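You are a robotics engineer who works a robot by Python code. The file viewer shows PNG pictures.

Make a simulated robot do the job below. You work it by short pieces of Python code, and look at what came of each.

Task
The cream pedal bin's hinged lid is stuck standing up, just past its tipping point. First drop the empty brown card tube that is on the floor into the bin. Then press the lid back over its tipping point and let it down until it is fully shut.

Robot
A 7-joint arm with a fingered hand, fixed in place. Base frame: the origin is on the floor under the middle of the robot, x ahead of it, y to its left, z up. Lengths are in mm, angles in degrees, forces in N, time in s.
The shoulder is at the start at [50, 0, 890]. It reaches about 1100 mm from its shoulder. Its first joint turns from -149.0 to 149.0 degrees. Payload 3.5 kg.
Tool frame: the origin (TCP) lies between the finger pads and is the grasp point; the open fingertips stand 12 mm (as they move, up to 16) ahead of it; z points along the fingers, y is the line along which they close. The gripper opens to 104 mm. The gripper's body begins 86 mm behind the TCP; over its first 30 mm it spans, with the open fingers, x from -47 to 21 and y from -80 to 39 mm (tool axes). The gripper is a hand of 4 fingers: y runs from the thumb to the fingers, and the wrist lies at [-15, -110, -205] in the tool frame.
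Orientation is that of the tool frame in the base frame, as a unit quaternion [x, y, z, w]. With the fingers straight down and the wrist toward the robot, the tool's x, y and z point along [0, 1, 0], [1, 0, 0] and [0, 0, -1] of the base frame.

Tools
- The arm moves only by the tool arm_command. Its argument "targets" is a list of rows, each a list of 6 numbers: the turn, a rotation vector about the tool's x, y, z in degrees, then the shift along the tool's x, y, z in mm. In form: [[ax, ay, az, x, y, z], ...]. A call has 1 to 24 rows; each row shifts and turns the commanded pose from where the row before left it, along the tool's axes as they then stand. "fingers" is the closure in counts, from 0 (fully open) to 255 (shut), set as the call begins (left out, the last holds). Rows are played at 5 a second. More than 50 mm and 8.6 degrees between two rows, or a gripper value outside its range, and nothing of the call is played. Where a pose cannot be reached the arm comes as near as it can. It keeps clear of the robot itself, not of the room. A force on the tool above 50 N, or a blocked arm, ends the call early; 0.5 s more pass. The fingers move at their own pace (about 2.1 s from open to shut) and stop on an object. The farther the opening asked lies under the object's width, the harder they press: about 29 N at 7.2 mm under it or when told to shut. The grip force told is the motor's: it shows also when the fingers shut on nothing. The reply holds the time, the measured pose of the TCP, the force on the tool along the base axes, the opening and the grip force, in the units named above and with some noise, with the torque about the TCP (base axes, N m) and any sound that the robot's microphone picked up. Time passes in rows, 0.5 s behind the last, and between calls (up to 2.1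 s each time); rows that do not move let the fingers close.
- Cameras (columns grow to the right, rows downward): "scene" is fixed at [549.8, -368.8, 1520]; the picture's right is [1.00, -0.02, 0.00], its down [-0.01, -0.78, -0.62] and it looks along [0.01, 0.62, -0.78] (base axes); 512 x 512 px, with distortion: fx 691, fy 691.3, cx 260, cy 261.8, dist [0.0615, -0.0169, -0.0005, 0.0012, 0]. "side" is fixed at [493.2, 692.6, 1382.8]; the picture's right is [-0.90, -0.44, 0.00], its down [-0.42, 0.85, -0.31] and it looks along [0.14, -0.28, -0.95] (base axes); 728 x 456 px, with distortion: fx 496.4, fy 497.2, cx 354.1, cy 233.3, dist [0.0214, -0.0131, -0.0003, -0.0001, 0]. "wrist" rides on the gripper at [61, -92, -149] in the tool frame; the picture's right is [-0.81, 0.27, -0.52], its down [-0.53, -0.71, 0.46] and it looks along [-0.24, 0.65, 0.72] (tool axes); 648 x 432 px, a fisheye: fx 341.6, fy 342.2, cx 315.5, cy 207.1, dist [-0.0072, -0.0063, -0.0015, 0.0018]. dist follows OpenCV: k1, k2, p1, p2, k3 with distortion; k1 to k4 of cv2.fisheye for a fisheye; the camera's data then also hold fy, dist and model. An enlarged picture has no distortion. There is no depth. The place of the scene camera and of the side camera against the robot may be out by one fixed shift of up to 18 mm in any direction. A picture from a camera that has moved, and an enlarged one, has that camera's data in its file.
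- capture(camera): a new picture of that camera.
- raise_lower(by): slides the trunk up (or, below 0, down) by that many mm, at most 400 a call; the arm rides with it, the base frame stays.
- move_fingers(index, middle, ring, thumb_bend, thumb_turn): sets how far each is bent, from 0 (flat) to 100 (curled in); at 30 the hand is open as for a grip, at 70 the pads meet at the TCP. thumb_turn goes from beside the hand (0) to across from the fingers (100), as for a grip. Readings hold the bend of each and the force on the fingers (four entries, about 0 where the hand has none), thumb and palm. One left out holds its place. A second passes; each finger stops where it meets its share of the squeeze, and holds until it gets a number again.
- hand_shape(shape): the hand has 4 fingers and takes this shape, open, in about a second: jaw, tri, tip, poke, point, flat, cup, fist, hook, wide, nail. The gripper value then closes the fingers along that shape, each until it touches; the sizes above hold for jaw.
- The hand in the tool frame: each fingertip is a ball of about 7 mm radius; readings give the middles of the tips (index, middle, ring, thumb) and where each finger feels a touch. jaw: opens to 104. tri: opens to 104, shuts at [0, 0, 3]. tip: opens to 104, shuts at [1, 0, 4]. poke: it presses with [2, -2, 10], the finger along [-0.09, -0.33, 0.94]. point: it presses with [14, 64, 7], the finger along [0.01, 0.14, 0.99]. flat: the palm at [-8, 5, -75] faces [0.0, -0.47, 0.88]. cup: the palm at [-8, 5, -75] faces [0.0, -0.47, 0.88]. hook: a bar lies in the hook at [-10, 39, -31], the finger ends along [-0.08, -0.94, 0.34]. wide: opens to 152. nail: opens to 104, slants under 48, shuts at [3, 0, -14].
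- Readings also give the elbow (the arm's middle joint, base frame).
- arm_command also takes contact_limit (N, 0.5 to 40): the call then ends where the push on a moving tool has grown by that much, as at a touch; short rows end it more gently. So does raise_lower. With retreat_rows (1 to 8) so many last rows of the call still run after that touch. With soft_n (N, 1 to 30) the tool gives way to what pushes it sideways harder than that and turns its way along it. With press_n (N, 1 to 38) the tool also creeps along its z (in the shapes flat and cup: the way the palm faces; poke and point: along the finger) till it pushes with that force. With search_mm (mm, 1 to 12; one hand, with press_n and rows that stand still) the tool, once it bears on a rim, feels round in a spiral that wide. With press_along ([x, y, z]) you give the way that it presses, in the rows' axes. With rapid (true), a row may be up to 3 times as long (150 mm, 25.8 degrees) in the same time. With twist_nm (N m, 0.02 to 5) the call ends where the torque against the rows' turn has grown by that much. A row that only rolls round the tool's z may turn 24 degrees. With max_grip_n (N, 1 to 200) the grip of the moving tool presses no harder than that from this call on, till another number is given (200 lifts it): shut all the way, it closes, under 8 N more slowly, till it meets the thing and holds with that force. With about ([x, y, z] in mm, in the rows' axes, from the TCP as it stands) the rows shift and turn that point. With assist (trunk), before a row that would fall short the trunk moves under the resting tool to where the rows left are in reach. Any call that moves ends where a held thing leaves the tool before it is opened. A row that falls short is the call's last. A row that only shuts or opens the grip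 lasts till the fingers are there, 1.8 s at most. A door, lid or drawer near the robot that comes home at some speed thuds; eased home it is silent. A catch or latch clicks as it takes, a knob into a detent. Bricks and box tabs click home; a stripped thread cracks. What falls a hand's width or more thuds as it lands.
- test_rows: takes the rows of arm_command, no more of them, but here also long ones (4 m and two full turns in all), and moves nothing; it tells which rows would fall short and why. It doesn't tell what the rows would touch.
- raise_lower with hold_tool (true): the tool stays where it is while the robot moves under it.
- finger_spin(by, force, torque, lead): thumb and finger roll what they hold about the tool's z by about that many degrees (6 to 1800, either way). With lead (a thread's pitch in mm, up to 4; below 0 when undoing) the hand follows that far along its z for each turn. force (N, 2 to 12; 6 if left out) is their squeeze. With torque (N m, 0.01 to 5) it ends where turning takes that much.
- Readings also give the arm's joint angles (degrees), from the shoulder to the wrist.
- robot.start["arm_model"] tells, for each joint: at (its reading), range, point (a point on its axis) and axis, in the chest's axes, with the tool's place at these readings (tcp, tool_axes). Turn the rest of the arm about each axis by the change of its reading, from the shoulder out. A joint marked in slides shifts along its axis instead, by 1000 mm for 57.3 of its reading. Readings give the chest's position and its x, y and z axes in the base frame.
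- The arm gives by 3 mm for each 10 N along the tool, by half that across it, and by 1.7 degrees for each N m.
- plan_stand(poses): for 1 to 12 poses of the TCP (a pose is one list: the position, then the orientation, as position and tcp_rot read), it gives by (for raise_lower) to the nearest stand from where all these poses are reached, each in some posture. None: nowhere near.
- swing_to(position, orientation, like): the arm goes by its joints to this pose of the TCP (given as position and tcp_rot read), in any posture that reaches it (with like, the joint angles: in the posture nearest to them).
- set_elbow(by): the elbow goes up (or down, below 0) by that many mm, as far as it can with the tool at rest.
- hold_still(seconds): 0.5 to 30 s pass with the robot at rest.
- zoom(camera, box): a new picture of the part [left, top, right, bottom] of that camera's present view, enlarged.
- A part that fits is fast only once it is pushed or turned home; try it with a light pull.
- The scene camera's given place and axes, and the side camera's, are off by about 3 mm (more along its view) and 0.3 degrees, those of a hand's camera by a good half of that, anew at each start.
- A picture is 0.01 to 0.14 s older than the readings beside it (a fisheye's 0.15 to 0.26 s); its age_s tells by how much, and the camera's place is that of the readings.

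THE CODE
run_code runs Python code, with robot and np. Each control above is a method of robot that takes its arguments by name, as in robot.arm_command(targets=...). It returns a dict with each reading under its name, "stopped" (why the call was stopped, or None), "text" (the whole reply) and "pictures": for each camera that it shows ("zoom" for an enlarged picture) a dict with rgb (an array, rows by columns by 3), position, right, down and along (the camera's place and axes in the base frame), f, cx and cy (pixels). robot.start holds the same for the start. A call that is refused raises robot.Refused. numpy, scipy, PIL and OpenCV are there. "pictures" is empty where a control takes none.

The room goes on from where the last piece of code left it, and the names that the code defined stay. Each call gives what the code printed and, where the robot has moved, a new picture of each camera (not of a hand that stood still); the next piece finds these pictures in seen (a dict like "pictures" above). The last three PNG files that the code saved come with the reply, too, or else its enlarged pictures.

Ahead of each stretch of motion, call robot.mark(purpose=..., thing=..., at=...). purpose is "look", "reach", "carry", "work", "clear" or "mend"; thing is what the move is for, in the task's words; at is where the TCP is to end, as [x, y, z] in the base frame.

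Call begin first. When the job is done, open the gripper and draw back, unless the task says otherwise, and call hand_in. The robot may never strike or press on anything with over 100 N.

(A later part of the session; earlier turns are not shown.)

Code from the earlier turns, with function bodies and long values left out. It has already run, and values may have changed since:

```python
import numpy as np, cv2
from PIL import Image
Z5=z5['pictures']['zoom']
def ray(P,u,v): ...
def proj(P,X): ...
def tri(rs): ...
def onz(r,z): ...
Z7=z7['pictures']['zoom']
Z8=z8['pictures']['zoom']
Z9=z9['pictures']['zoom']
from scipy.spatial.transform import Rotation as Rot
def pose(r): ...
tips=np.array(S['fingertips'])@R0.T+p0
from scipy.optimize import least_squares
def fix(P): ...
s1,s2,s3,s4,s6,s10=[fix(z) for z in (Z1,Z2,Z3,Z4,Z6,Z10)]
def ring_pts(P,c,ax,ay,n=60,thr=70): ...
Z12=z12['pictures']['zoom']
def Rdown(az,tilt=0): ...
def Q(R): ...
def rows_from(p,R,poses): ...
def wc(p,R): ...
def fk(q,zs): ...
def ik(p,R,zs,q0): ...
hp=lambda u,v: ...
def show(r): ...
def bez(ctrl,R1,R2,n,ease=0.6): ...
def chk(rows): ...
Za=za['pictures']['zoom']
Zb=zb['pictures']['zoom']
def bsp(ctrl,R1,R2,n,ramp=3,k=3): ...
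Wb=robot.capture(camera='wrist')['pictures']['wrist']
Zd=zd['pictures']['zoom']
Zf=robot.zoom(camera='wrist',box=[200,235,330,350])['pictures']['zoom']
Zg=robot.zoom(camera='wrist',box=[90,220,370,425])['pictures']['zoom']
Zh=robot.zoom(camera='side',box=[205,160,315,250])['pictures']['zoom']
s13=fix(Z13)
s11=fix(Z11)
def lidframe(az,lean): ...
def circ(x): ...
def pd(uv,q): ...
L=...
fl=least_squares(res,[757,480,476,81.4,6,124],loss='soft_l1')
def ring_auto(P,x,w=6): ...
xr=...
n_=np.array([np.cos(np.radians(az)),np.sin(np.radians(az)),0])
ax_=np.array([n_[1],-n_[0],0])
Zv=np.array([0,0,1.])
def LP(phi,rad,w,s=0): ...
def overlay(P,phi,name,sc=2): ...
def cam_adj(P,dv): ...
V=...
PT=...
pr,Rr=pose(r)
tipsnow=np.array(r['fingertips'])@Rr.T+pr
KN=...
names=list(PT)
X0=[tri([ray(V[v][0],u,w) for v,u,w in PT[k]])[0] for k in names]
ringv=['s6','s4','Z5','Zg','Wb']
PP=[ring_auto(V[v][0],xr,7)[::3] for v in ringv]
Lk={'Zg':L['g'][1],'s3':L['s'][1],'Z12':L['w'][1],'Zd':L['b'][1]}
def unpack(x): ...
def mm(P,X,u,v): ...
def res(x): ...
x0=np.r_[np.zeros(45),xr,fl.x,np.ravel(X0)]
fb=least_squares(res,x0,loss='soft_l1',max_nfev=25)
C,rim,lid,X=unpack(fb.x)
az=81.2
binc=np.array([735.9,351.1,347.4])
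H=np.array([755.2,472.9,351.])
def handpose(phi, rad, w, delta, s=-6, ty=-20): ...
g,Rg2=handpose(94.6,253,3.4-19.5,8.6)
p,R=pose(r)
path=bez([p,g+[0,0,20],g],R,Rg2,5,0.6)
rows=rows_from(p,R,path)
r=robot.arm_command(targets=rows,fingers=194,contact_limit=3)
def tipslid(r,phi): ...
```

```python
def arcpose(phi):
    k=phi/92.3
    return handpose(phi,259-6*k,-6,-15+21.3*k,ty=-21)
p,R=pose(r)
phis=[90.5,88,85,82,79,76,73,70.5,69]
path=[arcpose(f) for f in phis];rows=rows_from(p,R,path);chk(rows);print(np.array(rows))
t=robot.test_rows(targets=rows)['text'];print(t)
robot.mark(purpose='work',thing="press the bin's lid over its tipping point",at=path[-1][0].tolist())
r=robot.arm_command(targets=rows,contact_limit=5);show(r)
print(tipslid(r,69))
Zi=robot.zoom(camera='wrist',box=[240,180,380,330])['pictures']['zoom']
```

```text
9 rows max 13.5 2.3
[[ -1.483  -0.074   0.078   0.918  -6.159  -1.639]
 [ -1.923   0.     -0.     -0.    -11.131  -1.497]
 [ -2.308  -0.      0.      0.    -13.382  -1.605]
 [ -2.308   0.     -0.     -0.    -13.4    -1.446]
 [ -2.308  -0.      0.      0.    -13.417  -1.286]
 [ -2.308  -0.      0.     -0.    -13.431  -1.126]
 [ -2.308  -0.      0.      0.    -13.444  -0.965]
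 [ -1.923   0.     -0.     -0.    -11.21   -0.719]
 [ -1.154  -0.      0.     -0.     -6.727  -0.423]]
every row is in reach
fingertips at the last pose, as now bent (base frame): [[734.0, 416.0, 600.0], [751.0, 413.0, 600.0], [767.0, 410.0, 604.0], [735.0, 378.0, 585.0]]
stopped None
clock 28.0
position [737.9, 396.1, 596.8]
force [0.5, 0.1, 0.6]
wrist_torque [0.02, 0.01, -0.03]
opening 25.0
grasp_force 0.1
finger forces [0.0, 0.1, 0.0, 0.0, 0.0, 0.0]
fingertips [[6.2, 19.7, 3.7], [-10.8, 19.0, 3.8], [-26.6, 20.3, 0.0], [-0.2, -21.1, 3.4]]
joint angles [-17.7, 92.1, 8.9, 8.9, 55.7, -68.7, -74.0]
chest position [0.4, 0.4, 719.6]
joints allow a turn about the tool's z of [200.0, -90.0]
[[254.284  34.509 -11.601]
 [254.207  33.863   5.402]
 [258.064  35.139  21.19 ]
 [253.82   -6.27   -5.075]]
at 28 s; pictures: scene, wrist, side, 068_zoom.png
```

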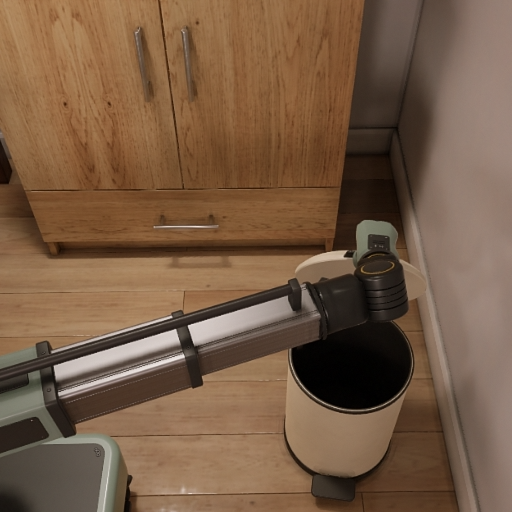

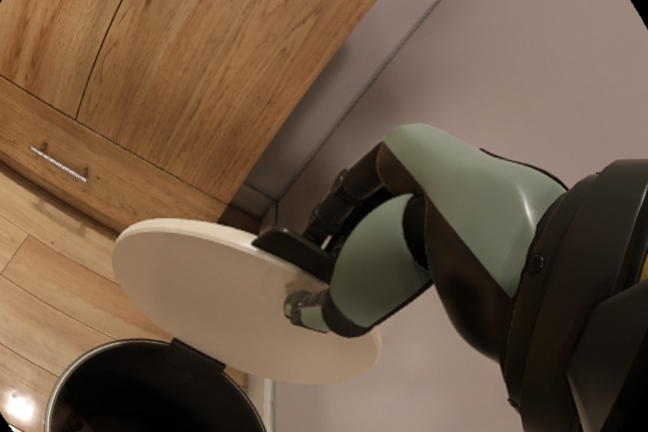

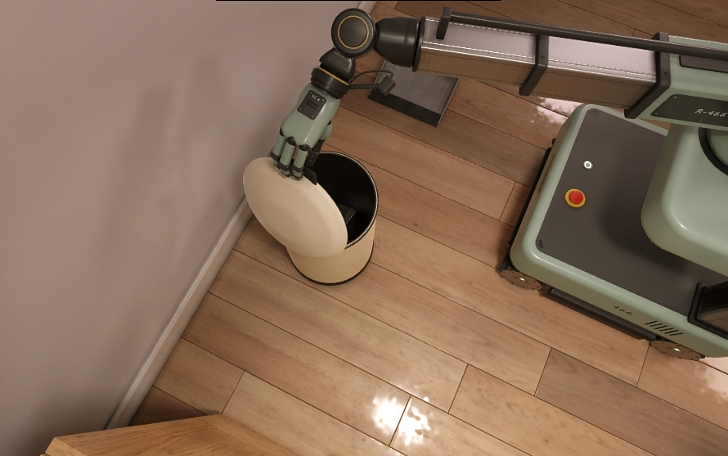

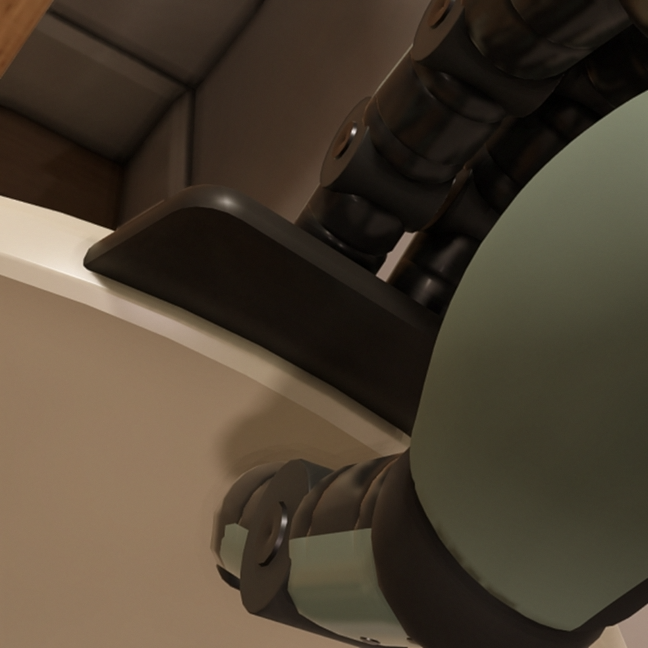

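```python
z=robot.zoom(camera='wrist',box=[240,180,380,330]);Zi2=z['pictures']['zoom'];print(z.get('clock'),z['text'])
Zk=robot.zoom(camera='side',box=[230,110,400,300])['pictures']['zoom']
wadj=fb.x[15:21]
overlay(cam_adj(Zi2,wadj),73.5,'o1.png',1)
Image.fromarray(Zk['rgb']).save('o2.png')
```

```text
None 4.09 times; it has an f, cx and cy of its own
at 28 s; pictures: o1.png, o2.png
```

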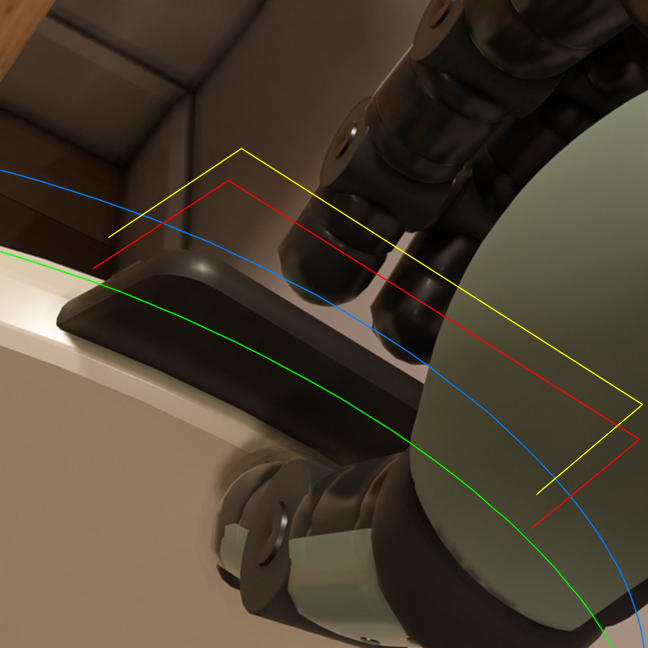

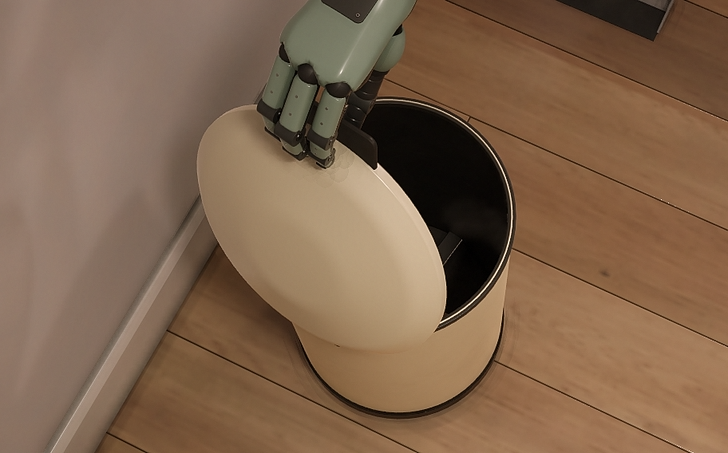

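```python
p,R=pose(r)
phis=np.linspace(69,7,17)[1:]
path=[arcpose(f) for f in phis];rows=rows_from(p,R,path);chk(rows)
t=robot.test_rows(targets=rows)['text'];print(t)
if 'every row is in reach' in t:
    robot.mark(purpose='work',thing="let the bin's lid down",at=path[-1][0].tolist())
    r=robot.arm_command(targets=rows,contact_limit=4);show(r)
    print(tipslid(r,7));print(tipslid(r,0))
    Zi=robot.zoom(camera='wrist',box=[200,170,400,370])['pictures']['zoom']
    Zk=robot.zoom(camera='side',box=[260,100,420,290])['pictures']['zoom']
    Zm=robot.zoom(camera='scene',box=[275,300,435,460])['pictures']['zoom']
```

```text
16 rows max 17.4 3.0
every row is in reach
fingertips at the last pose, as now bent (base frame): [[705.0, 236.0, 413.0], [722.0, 233.0, 413.0], [737.0, 227.0, 415.0], [709.0, 220.0, 376.0]]
stopped None
clock 40.1
position [710.3, 224.0, 396.5]
force [0.3, 0.0, -1.5]
wrist_torque [0.02, -0.01, -0.01]
opening 25.5
grasp_force 0.0
finger forces [0.1, 0.0, 0.0, 0.0, 0.9, 0.0]
fingertips [[6.2, 19.7, 3.7], [-10.8, 19.0, 3.8], [-26.6, 20.3, 0.0], [-0.2, -21.1, 3.4]]
joint angles [0.6, 60.9, 9.5, 9.5, 108.6, -90.9, -119.8]
chest position [0.4, 0.2, 719.6]
joints allow a turn about the tool's z of [270.0, -60.0]
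touch [None, None, None, [0.2, -14.0, 0.4]]
[[248.31   32.697 -12.332]
 [248.46   31.881   4.662]
 [251.935  33.921  20.459]
 [258.076  -6.967  -6.241]]
[[242.475  62.714 -12.332]
 [242.723  61.923   4.662]
 [245.923  64.372  20.459]
 [257.001  24.536  -6.241]]
at 40 s; pictures: scene, wrist, side, 074_zoom.png, 075_zoom.png, 076_zoom.png
```

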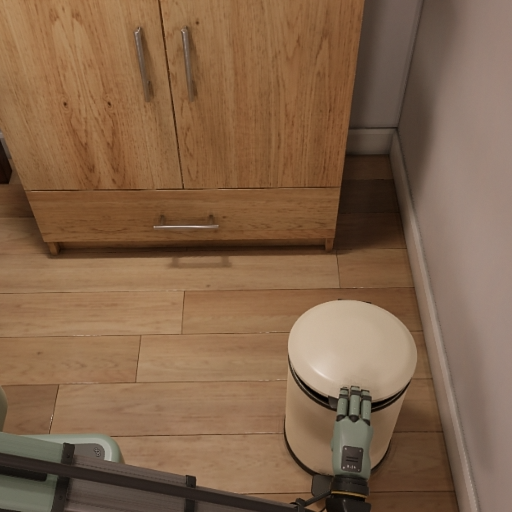

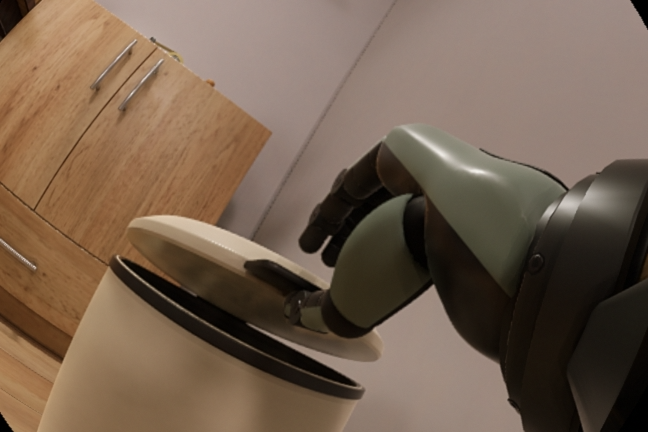

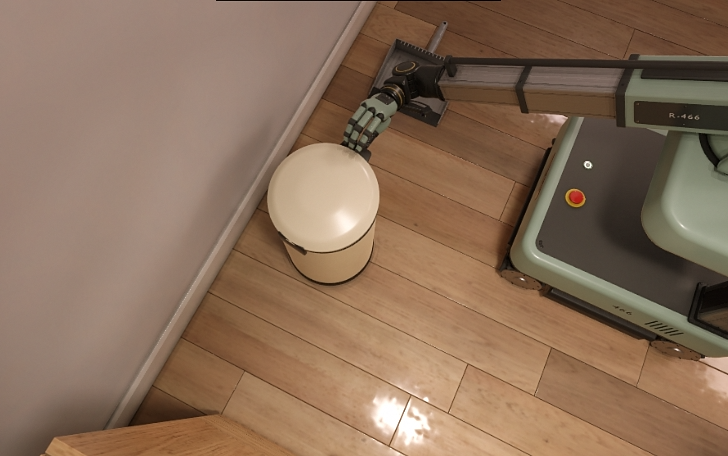

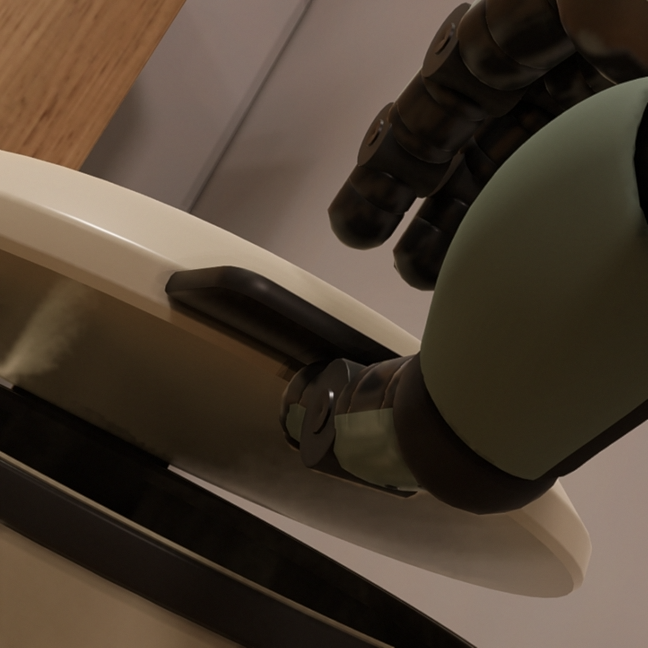

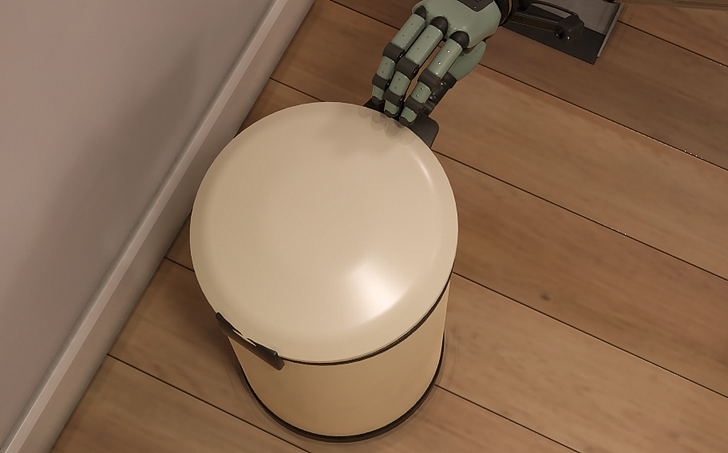

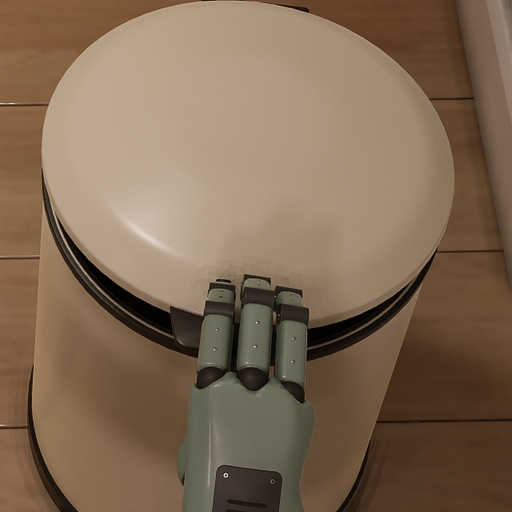

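```python
p,R=pose(r)
path=[handpose(f,rad,w,dl,ty=-21) for f,rad,w,dl in [(5.2,260,-6,-13.8),(3.2,261,-6,-14.2),(1.3,261,-6,-14.7),(0,261,-6,-15),(0,261,-12,-15)]]
rows=rows_from(p,R,path);chk(rows);print(np.array(rows))
robot.mark(purpose='work',thing="let the bin's lid down",at=path[-1][0].tolist())
r=robot.arm_command(targets=rows,contact_limit=3);show(r)
print(tipslid(r,0))
Zi=robot.zoom(camera='wrist',box=[100,150,420,380])['pictures']['zoom']
Zm=robot.zoom(camera='scene',box=[275,300,435,460])['pictures']['zoom']
```

```text
5 rows max 9.1 1.6
[[-1.381  0.197 -0.43  -0.35  -7.55  -0.003]
 [-1.6   -0.     0.     0.    -9.085  0.973]
 [-1.4   -0.     0.    -0.    -8.381  1.942]
 [-1.    -0.    -0.     0.    -5.73   1.333]
 [ 0.     0.     0.     0.    -5.796  1.553]]
stopped None
clock 42.3
position [709.7, 218.2, 360.3]
force [0.4, 0.6, 0.3]
wrist_torque [-0.01, -0.02, 0.01]
opening 25.3
grasp_force 0.0
finger forces [0.0, 0.1, 0.1, 0.0, 0.0, 0.0]
fingertips [[6.2, 19.7, 3.7], [-10.8, 19.0, 3.8], [-26.6, 20.3, 0.0], [-0.1, -20.6, 3.0]]
joint angles [0.7, 57.1, 10.4, 10.4, 112.8, -95.6, -123.2]
chest position [0.4, 0.2, 719.6]
joints allow a turn about the tool's z of [280.0, -60.0]
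[[250.061  27.406 -12.195]
 [250.085  26.672   4.804]
 [253.372  28.873  20.62 ]
 [261.04  -11.381  -5.929]]
at 42 s; pictures: scene, wrist, side, 079_zoom.png, 080_zoom.png
```

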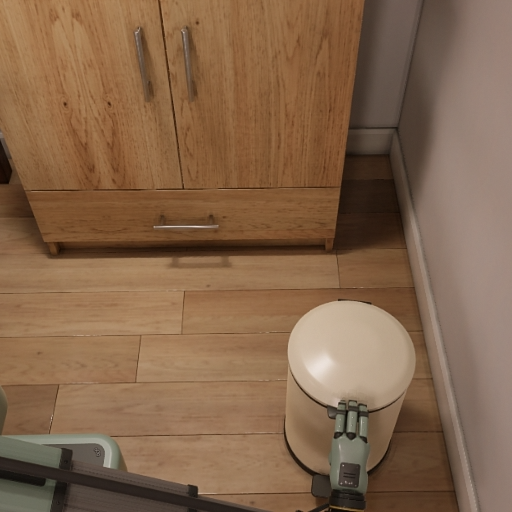

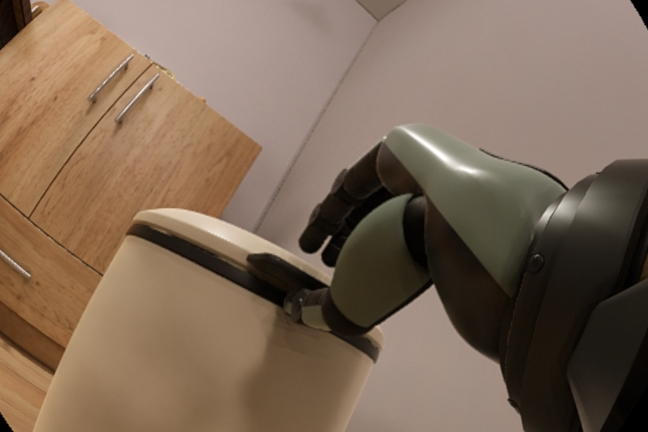

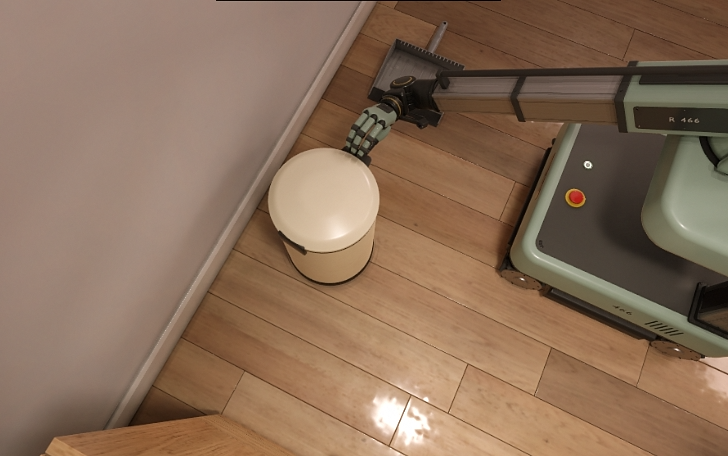

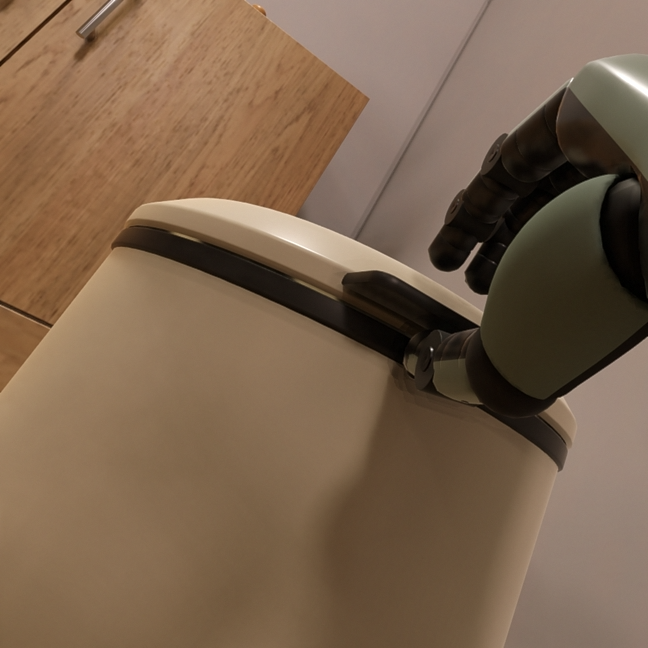

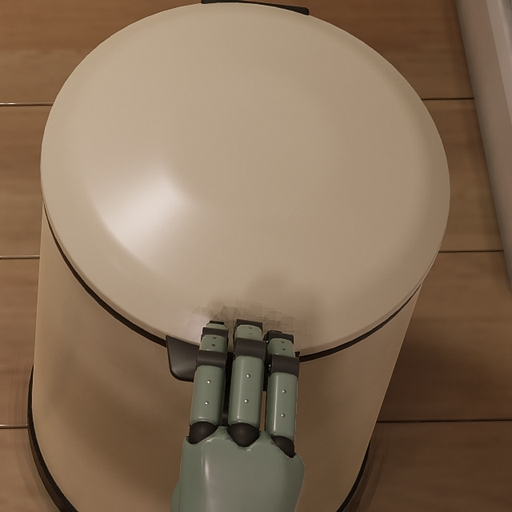

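```python
Zn=robot.zoom(camera='wrist',box=[115,195,215,285])['pictures']['zoom']
Zo=robot.zoom(camera='wrist',box=[215,225,325,335])['pictures']['zoom']
Zp=robot.zoom(camera='wrist',box=[320,295,410,385])['pictures']['zoom']
```

```text
at 42 s; pictures: 082_zoom.png, 083_zoom.png, 084_zoom.png
```

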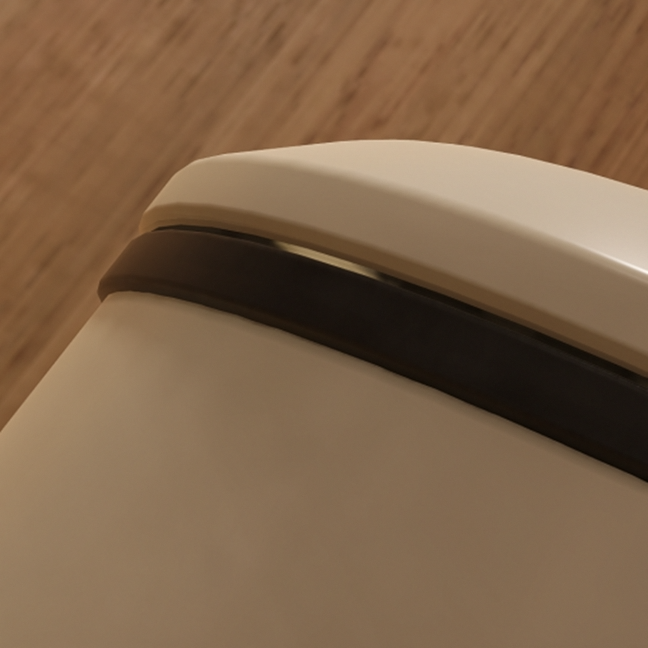

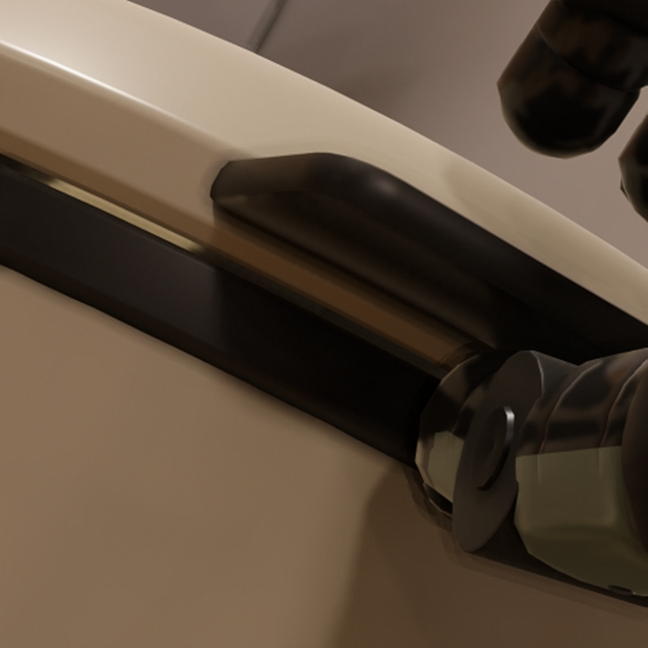

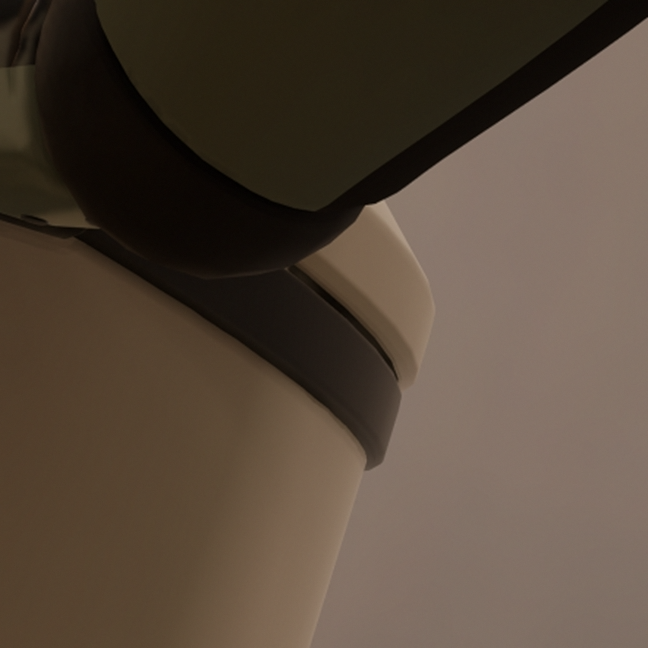

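```python
p,R=pose(r)
end=p-110*n_+[-10,0,70]
path=bsp([p,p-45*n_,p-95*n_+[0,0,5],end],R,Rdown(az,65),8,2.5);rows=rows_from(p,R,path);chk(rows)
print(np.array([q for q,_ in path]))
t=robot.test_rows(targets=rows)['text'];print(t)
if 'every row is in reach' in t:
    robot.mark(purpose='clear',thing="the bin's lid",at=end.tolist())
    r=robot.arm_command(targets=rows,fingers=0);show(r)
    Zn=robot.zoom(camera='wrist',box=[100,200,380,420])['pictures']['zoom']
    Zm=robot.zoom(camera='scene',box=[245,285,465,505])['pictures']['zoom']
    Zk=robot.zoom(camera='side',box=[205,135,405,300])['pictures']['zoom']
```

```text
8 rows max 22.7 1.6
[[708.305 209.206 360.384]
 [705.449 191.258 361.338]
 [701.613 169.163 365.048]
 [697.345 148.396 373.147]
 [692.716 130.877 386.76 ]
 [688.073 118.298 405.051]
 [684.55  111.773 421.651]
 [682.872 109.495 430.3  ]]
every row is in reach
fingertips at the last pose, as now bent (base frame): [[678.0, 123.0, 445.0], [695.0, 120.0, 445.0], [710.0, 115.0, 448.0], [682.0, 104.0, 410.0]]
stopped None
clock 44.3
position [681.4, 109.8, 430.4]
force [0.1, -0.1, -0.1]
wrist_torque [0.01, -0.01, 0.01]
opening 98.2
grasp_force 0.1
finger forces [0.0, 0.1, 0.0, 0.0, 0.0, 0.0]
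fingertips [[6.3, 57.2, 3.0], [-10.2, 59.1, 4.4], [-26.8, 58.9, 0.6], [0.1, -59.7, 1.6]]
joint angles [11.3, 64.2, 8.4, 8.4, 99.5, -97.4, -115.3]
chest position [0.3, 0.1, 719.6]
joints allow a turn about the tool's z of [250.0, -40.0]
at 44 s; pictures: scene, wrist, side, 087_zoom.png, 088_zoom.png, 089_zoom.png
```

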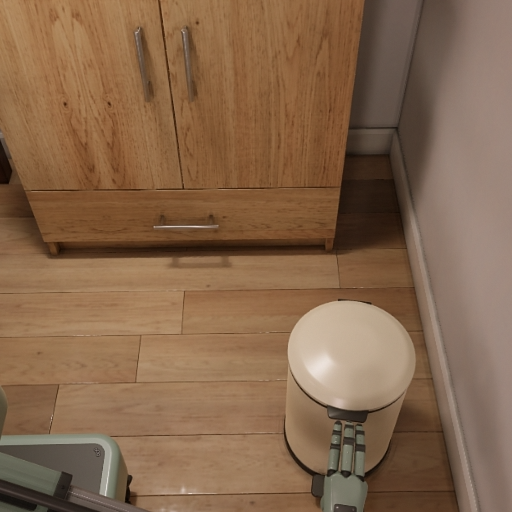

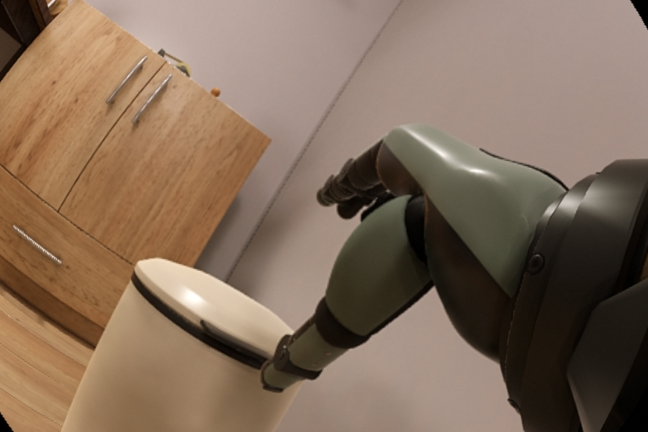

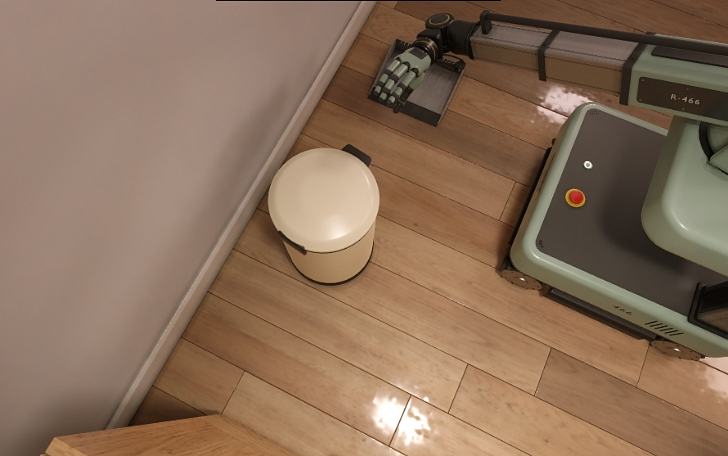

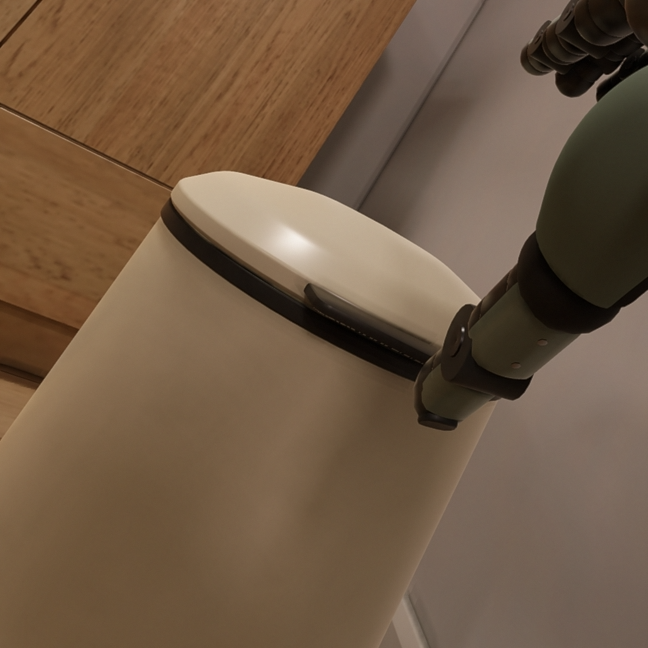

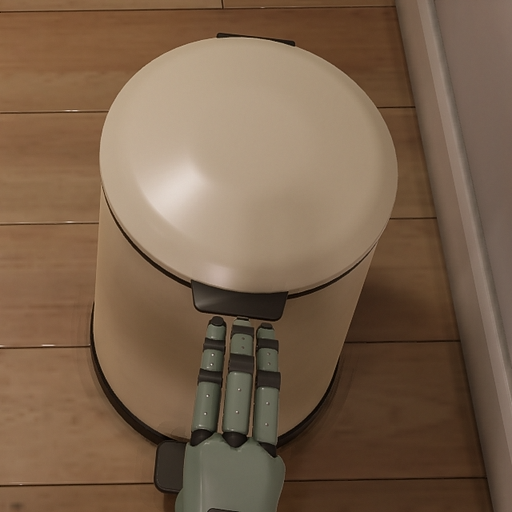

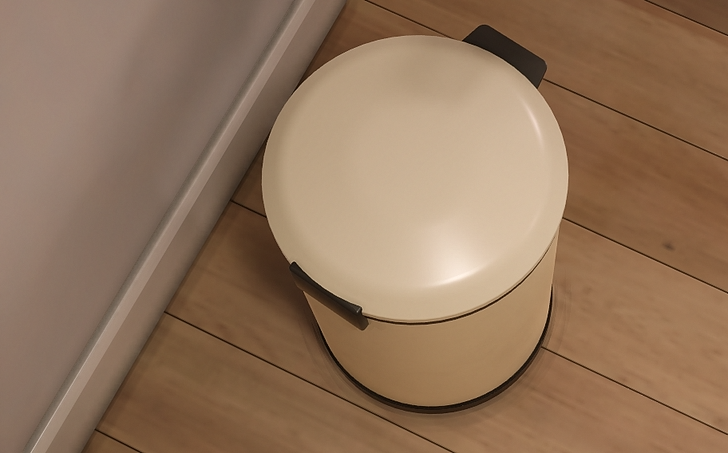

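Request:
hand_in()

```text
Handed in.
```

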